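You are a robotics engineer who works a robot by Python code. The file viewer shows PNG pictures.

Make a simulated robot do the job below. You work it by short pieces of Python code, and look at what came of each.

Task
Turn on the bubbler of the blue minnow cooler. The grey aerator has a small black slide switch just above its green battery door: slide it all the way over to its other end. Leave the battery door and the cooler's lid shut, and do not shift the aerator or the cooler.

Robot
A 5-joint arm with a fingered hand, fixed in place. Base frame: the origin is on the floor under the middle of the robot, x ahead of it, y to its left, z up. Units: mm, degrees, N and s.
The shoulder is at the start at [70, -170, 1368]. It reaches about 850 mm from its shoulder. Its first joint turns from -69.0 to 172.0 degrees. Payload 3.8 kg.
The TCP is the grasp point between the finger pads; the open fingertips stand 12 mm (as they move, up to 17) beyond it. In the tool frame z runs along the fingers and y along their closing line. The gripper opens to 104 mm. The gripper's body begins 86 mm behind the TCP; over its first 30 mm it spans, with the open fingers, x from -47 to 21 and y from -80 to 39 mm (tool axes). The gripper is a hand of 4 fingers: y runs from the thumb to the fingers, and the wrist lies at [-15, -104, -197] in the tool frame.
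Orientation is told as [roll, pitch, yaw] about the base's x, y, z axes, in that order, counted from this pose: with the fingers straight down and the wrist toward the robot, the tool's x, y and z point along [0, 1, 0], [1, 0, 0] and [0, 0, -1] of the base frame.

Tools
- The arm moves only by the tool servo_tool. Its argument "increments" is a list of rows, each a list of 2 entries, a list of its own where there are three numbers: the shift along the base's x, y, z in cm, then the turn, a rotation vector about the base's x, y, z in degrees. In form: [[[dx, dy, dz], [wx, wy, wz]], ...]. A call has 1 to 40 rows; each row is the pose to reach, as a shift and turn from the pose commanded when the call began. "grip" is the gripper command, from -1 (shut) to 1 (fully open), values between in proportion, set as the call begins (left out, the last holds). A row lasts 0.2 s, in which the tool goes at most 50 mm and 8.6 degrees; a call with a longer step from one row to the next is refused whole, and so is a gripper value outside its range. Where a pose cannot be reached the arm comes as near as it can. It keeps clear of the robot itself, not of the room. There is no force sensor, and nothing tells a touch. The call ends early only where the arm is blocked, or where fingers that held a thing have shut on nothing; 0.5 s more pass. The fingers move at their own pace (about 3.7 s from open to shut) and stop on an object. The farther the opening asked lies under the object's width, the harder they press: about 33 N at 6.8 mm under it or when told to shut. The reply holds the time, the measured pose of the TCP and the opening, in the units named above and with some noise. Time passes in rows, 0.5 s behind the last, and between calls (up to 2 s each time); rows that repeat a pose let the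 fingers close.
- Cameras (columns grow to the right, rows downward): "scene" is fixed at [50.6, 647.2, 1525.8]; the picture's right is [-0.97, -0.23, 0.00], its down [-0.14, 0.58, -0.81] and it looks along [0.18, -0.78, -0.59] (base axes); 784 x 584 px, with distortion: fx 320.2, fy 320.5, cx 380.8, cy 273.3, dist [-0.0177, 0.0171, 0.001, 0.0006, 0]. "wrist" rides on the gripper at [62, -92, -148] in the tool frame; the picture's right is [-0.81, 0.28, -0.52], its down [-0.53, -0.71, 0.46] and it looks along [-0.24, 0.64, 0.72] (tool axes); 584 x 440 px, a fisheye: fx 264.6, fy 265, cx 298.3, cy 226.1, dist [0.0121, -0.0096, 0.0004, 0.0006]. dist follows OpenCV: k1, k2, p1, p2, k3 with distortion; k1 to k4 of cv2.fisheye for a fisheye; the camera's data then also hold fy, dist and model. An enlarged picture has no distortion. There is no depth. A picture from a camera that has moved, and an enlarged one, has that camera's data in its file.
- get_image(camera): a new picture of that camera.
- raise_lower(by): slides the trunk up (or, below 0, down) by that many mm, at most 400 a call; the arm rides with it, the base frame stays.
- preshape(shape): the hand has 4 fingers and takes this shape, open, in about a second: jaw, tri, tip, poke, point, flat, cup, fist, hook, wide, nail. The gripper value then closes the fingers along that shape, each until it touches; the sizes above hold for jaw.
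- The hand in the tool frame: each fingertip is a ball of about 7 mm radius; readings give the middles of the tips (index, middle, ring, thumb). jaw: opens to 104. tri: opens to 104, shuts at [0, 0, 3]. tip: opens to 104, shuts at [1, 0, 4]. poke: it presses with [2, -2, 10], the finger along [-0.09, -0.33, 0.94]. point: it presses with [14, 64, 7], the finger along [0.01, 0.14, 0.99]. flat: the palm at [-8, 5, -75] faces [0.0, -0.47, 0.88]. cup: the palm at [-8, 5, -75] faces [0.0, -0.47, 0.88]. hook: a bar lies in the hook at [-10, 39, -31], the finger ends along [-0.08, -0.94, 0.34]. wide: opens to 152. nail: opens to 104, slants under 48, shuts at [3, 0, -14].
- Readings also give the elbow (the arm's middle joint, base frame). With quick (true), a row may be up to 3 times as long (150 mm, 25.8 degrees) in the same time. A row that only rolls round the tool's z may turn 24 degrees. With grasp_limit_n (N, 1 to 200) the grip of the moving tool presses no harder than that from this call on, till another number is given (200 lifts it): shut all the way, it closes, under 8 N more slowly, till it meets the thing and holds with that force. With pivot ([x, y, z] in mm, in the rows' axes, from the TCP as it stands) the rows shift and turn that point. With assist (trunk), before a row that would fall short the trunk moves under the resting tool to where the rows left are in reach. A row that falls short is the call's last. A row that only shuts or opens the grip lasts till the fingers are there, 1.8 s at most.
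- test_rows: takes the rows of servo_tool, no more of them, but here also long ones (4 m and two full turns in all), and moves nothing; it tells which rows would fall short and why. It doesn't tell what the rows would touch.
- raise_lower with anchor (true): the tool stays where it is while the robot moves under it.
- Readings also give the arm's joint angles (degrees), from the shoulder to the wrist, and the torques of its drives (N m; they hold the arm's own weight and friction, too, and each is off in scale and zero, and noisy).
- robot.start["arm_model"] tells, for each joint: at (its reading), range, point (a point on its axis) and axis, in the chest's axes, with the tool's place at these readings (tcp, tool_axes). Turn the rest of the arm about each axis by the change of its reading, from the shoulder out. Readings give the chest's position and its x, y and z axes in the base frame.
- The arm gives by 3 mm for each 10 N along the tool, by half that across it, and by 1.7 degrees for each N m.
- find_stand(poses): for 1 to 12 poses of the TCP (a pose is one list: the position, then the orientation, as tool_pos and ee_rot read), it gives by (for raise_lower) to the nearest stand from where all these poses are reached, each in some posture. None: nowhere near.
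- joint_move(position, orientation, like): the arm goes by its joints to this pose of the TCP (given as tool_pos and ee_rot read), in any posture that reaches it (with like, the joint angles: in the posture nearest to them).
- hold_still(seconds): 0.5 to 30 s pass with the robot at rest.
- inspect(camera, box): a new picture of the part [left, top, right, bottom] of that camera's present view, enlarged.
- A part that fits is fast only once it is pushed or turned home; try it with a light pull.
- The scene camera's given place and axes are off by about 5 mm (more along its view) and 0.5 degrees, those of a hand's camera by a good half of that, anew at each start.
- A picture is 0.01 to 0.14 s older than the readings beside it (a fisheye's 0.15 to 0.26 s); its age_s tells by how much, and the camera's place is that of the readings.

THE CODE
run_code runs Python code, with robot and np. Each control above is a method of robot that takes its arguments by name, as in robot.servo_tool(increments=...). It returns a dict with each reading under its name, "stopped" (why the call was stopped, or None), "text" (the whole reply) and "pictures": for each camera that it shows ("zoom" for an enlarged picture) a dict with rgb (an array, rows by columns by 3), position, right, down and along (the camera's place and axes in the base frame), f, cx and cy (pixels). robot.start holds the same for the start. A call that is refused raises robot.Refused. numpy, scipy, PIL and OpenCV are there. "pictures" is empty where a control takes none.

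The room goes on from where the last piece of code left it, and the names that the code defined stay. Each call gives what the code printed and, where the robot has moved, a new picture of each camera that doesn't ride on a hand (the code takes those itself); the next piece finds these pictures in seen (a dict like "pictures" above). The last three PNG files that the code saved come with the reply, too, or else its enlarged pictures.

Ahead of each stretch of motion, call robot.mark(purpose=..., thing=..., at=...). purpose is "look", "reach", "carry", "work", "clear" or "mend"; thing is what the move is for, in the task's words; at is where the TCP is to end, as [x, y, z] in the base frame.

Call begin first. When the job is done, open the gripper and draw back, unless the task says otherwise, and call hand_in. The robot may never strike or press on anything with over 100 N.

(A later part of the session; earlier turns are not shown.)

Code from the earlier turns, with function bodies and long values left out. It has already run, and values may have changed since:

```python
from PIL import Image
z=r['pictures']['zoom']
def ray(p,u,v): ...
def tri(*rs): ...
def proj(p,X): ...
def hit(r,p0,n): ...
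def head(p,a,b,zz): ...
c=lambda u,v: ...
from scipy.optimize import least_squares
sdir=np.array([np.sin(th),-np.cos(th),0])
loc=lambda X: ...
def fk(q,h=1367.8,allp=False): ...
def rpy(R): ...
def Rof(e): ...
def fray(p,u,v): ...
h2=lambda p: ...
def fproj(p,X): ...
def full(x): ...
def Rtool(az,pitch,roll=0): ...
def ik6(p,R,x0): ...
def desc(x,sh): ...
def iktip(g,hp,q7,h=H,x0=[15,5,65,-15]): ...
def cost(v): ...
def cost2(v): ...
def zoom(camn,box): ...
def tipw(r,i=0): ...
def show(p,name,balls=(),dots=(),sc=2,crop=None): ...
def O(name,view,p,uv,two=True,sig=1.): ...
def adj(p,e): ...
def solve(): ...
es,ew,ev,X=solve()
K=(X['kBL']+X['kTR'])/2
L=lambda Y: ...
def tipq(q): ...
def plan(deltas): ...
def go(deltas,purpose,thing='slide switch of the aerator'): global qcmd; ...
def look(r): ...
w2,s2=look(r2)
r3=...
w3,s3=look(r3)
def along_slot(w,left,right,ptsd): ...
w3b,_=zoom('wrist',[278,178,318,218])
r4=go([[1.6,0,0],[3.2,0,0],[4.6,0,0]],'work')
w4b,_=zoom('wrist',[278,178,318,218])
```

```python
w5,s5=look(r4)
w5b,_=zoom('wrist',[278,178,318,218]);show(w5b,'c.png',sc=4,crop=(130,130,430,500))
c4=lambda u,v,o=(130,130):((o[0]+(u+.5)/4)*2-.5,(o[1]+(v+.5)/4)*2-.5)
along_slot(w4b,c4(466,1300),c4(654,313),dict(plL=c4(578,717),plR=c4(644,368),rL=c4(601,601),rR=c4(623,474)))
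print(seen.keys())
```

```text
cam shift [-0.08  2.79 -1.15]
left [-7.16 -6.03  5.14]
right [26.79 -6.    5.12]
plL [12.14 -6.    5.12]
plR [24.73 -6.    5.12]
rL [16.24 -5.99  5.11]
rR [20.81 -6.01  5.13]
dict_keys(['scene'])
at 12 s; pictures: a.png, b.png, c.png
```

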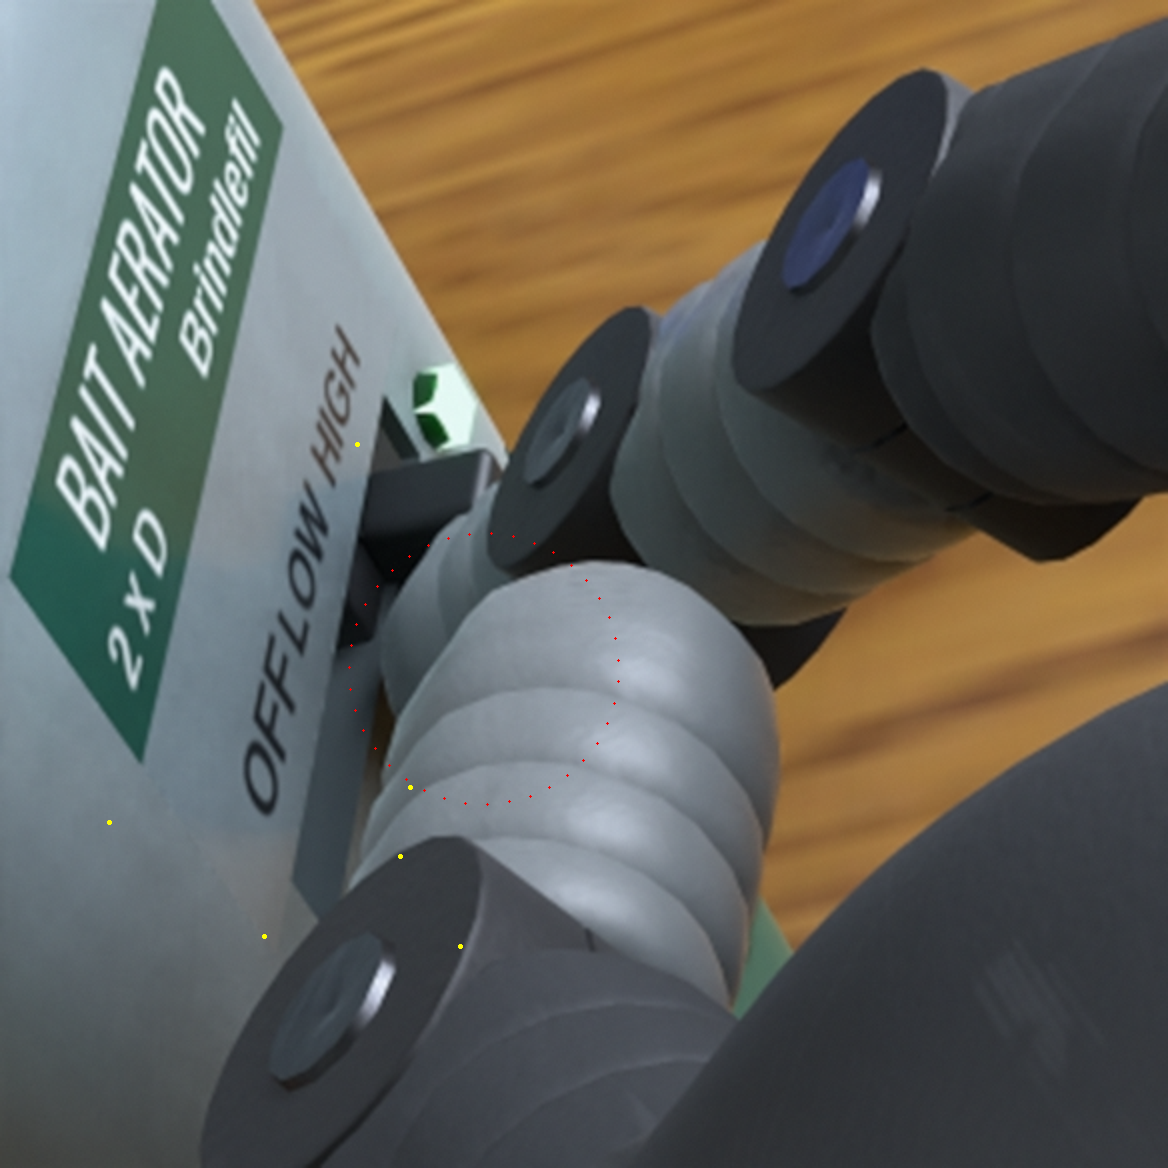

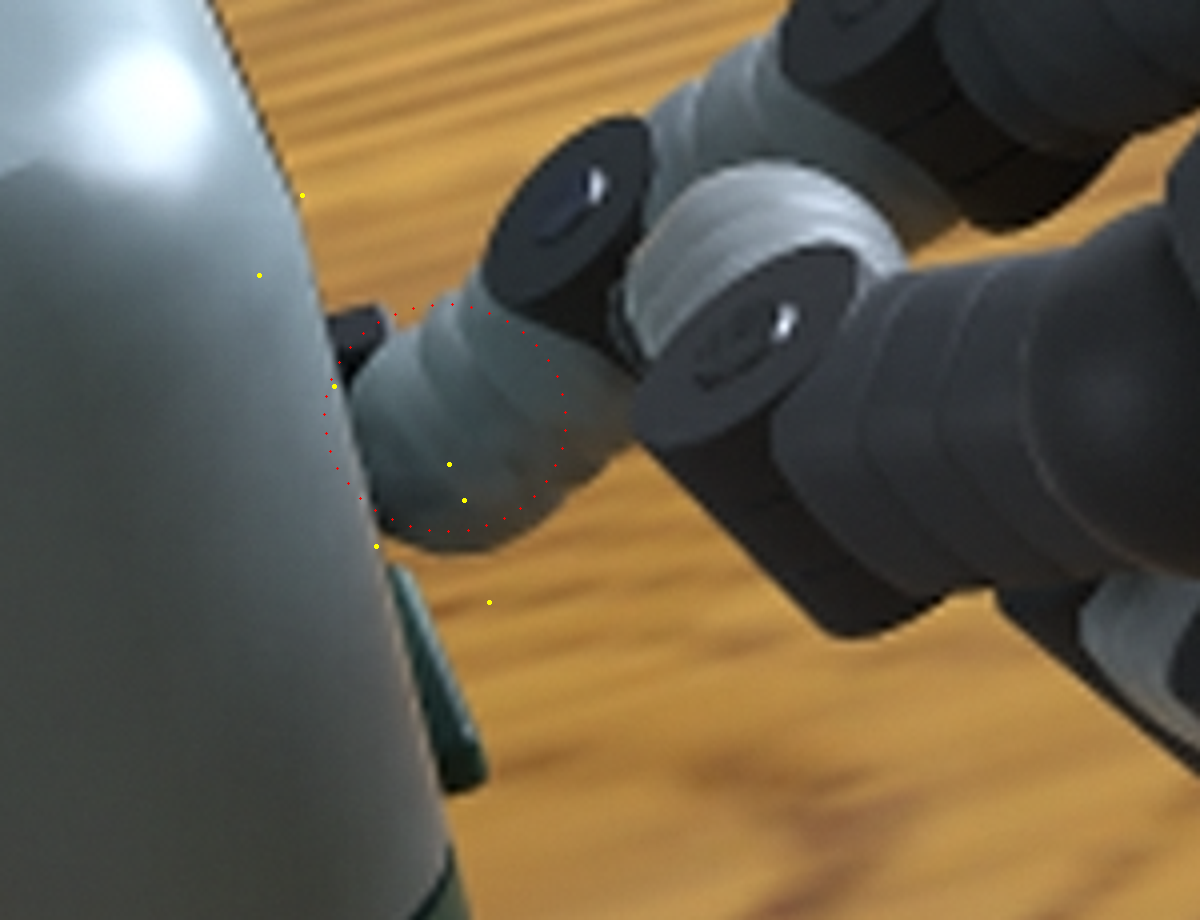

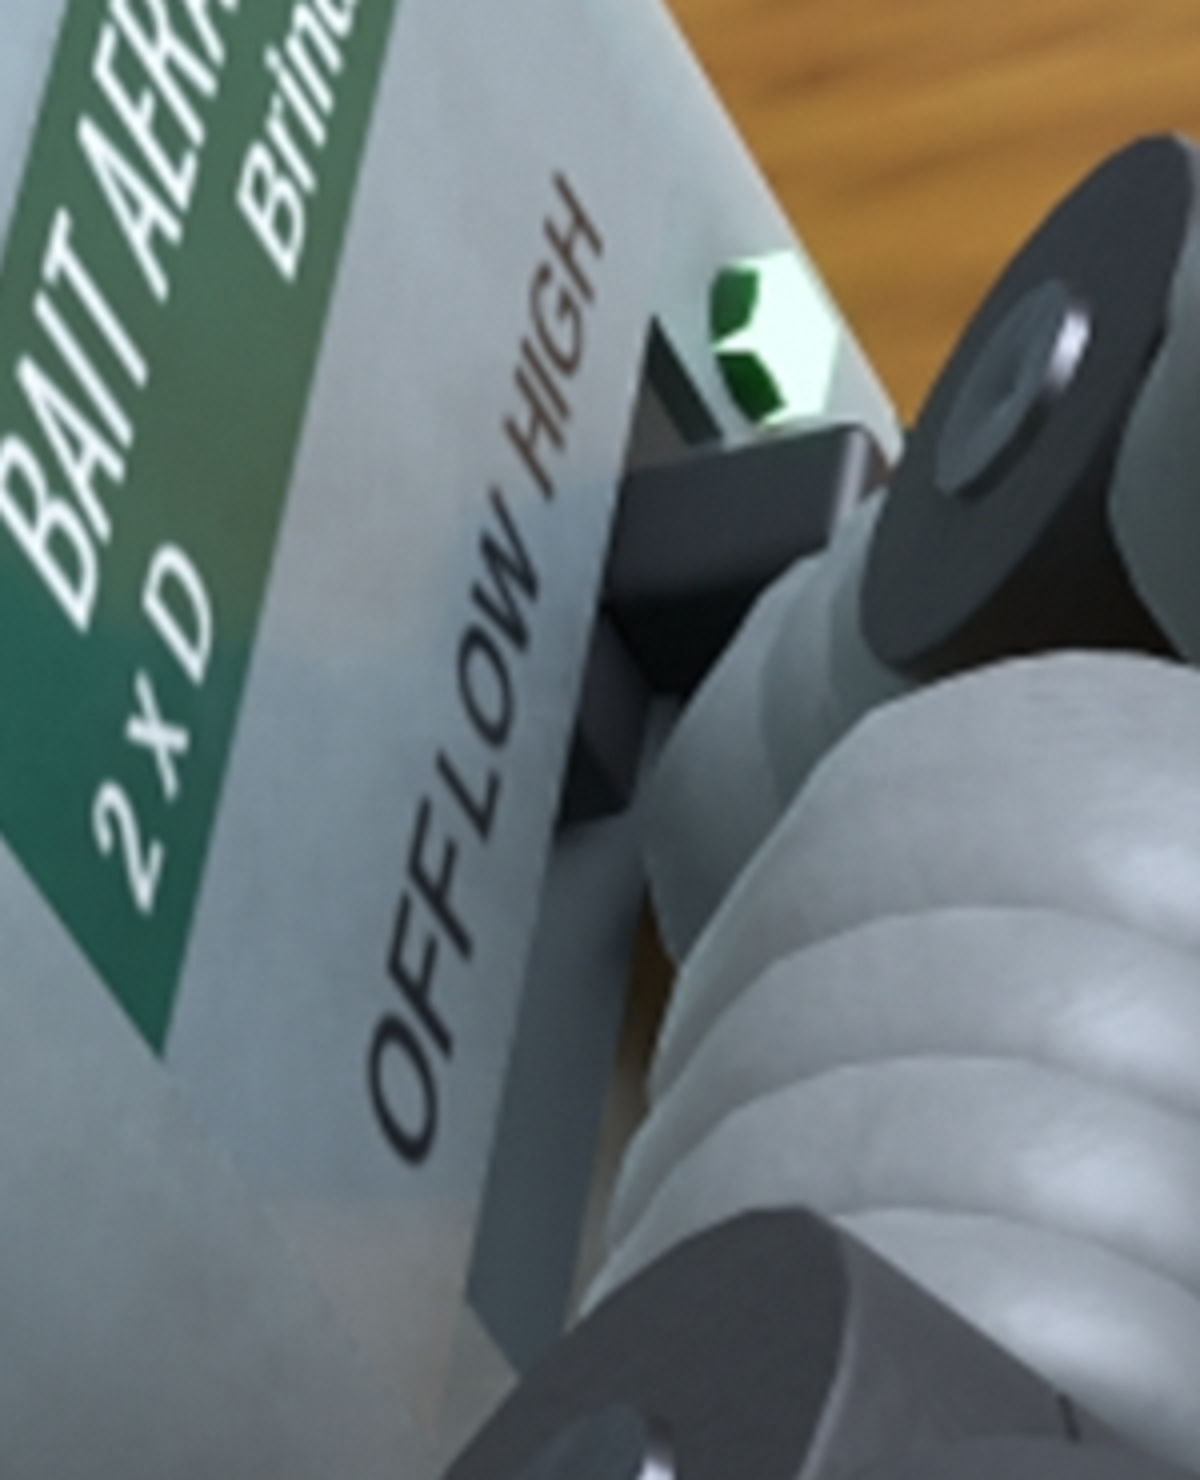

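```python
ds=[[-2.5,2,0],[-6,9,1],[-12,23,6],[-20,44,15],[-28,66,25],[-35,85,33],[-39,96,38],[-40,100,40]]
rows,q,p=plan(ds);t=robot.test_rows(increments=rows)['text'];print(t)
if t.startswith('every row'):
    robot.mark(purpose='clear',thing='slide switch of the aerator',at=[float(x) for x in p])
    r5=robot.servo_tool(increments=rows,grip=1);qcmd=q;print(r5['text']);print(L(tipw(r5)))
    w=robot.get_image(camera='wrist')['pictures']['wrist'];u_=fproj(adj(w,ew),K+sdir*10)
    w6,_=zoom('wrist',[int(u_[0]-25),int(u_[1]-25),int(u_[0]+25),int(u_[1]+25)]);show(w6,'a.png')
    zE,_=zoom('scene',[150,200,310,320])
    Image.fromarray(np.hstack([zE['rgb'],np.clip(np.abs(zE['rgb'].astype(int)-z['rgb'])*3,0,255).astype(np.uint8)])).save('b.png')
    s6,_=zoom('scene',[254,248,286,272])
    show(adj(s6,es),'c.png',[],[X[k]+sdir*d_ for k in('kTL','kTR','kBL') for d_ in (0,20.2)],sc=4,crop=(242,170,542,400))
```

```text
every row is in reach
fingertips at the last pose, as now bent (base frame): [[577.0, -266.0, 908.0], [489.0, -248.0, 929.0], [477.0, -253.0, 920.0], [545.0, -254.0, 930.0]]
time_s: 13.5
tool_pos: [531.6, -221.6, 900.5]
ee_rot: [50.6, 2.1, -52.8]
finger_gap: 96.1
shape: point
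fingertips: [[14.3, 62.5, 0.1], [-9.6, -7.4, -56.9], [-24.5, -9.9, -61.9], [17.2, 30.7, -27.7]]
joint angles: [-7.2, 12.5, 0.0, 99.7, 0.0, -35.2, 80.1]
joint torques: [5.92, 5.6, -0.17, 6.73, -0.05, 0.76, -0.03]
elbow: [57.7, -243.9, 1032.9]
joints allow a turn about the tool's z of: [30.0, 0.0]
trunk travel left (down, up): [-820.0, 120.0]
chest position: [0.6, -0.1, 1367.8]
chest axes: [[1.0, 0.0, 0.0001], [0.0, 1.0, 0.0001], [-0.0001, -0.0001, 1.0]]
[-28.04 101.89  40.91]
at 14 s; pictures: scene, a.png, b.png, c.png
```

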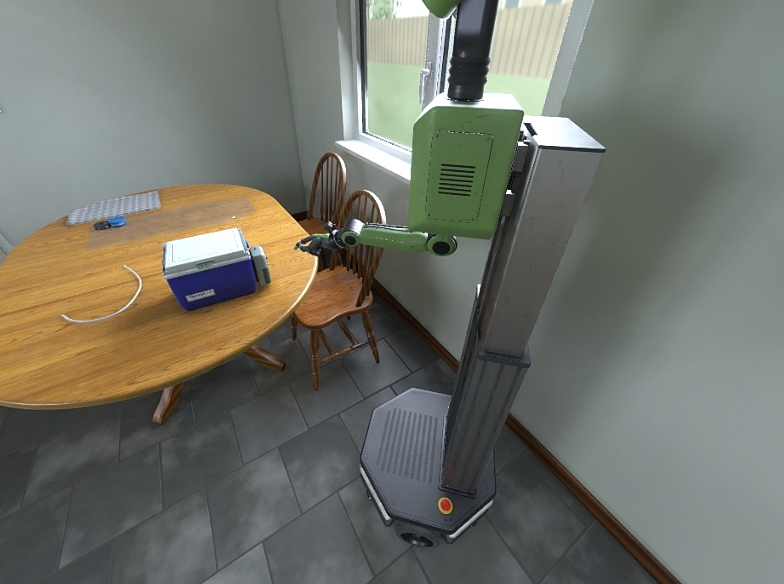

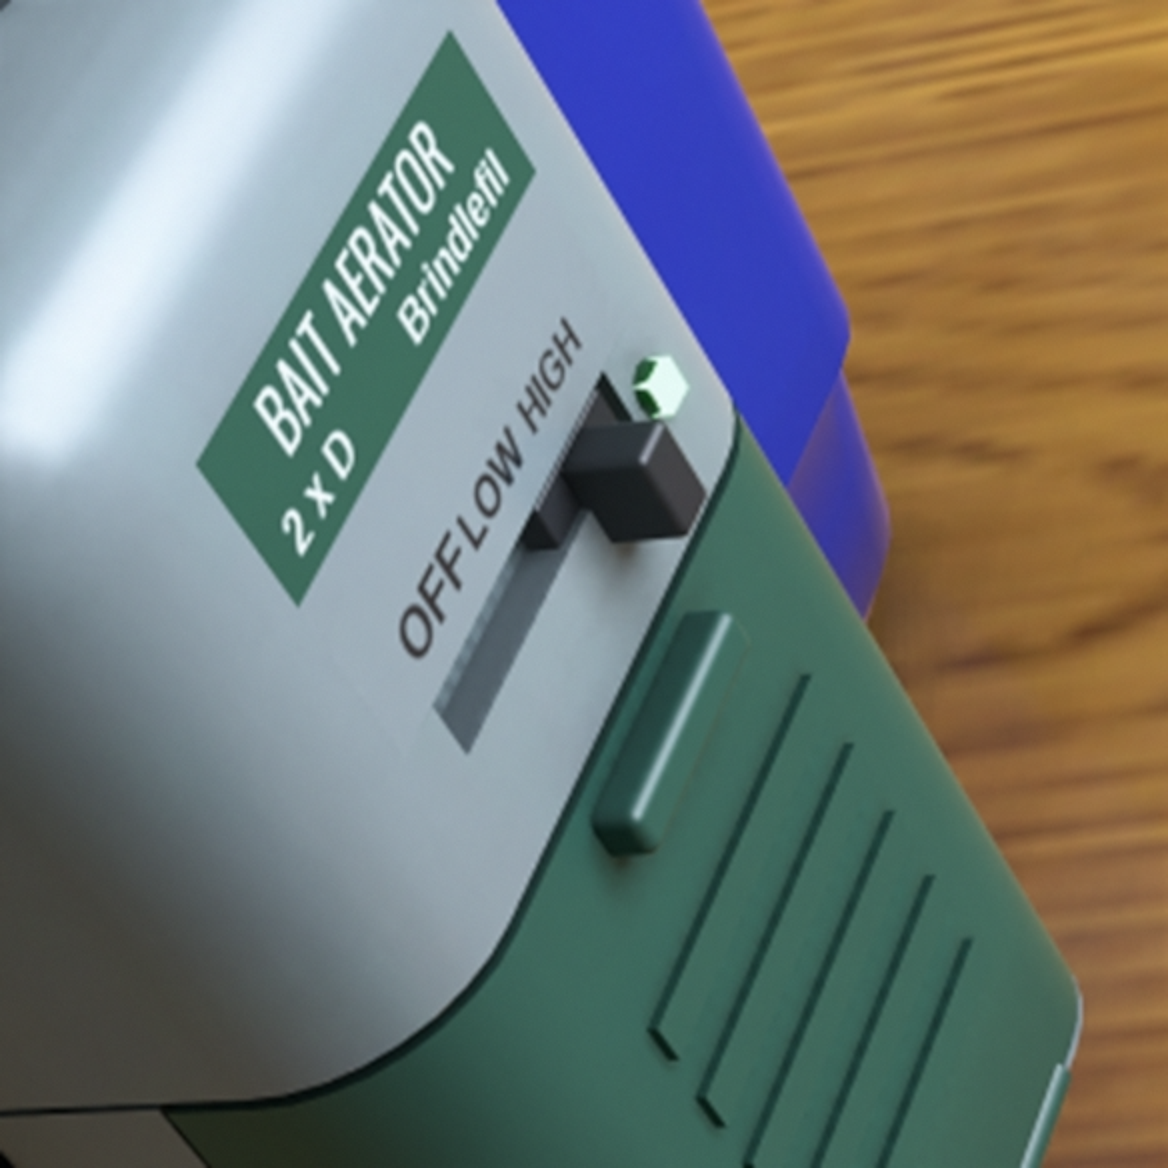

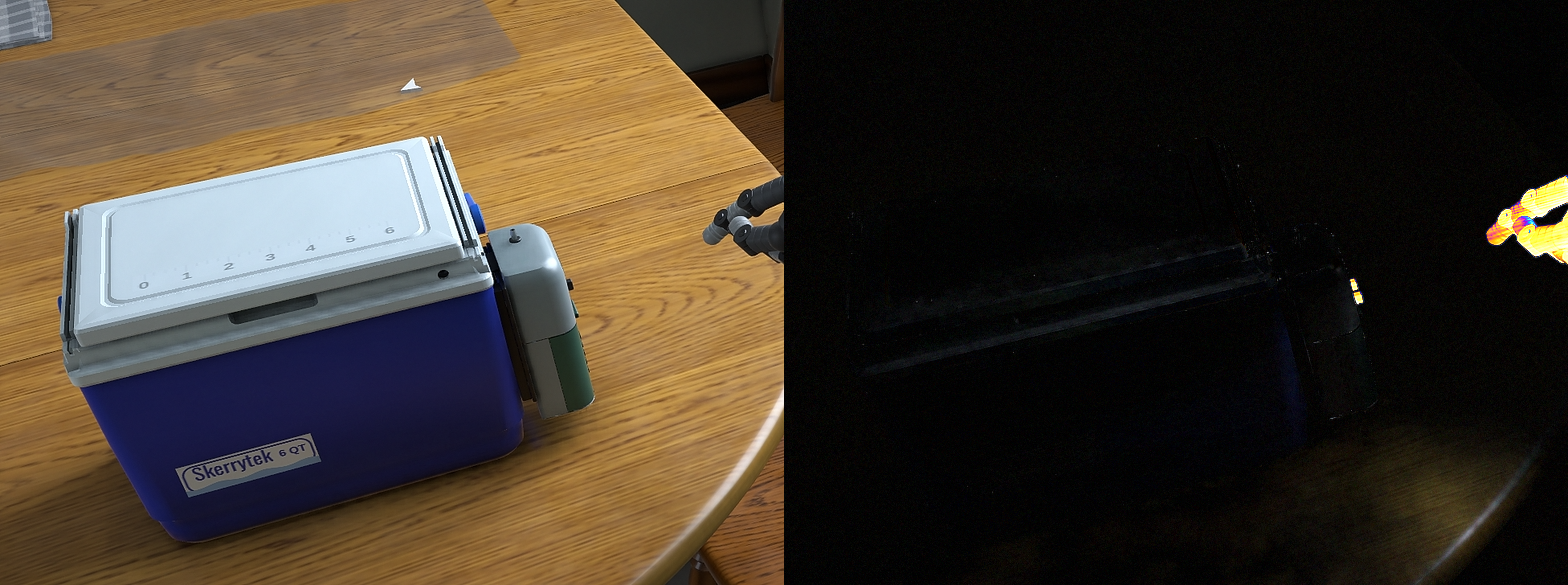

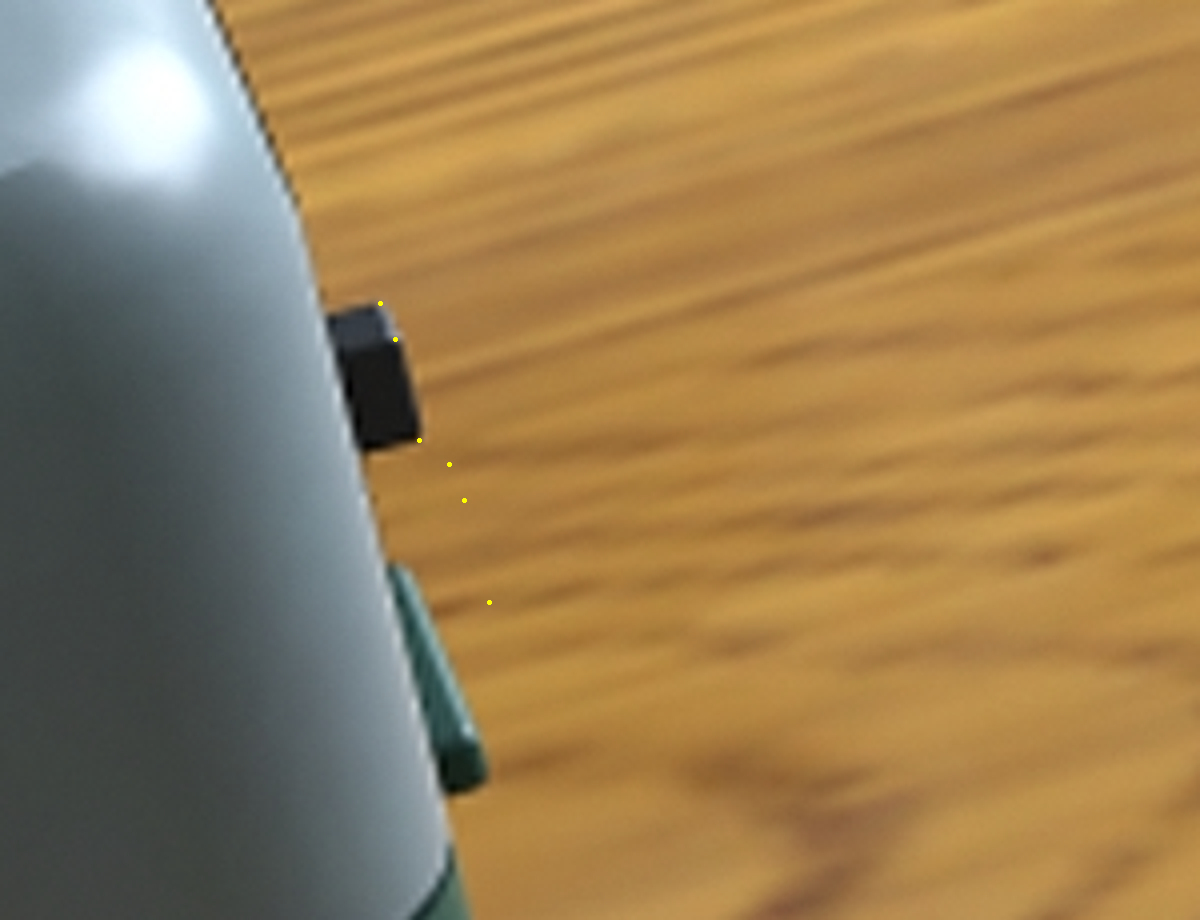

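Request:
hand_in()

```text
Handed in.
```

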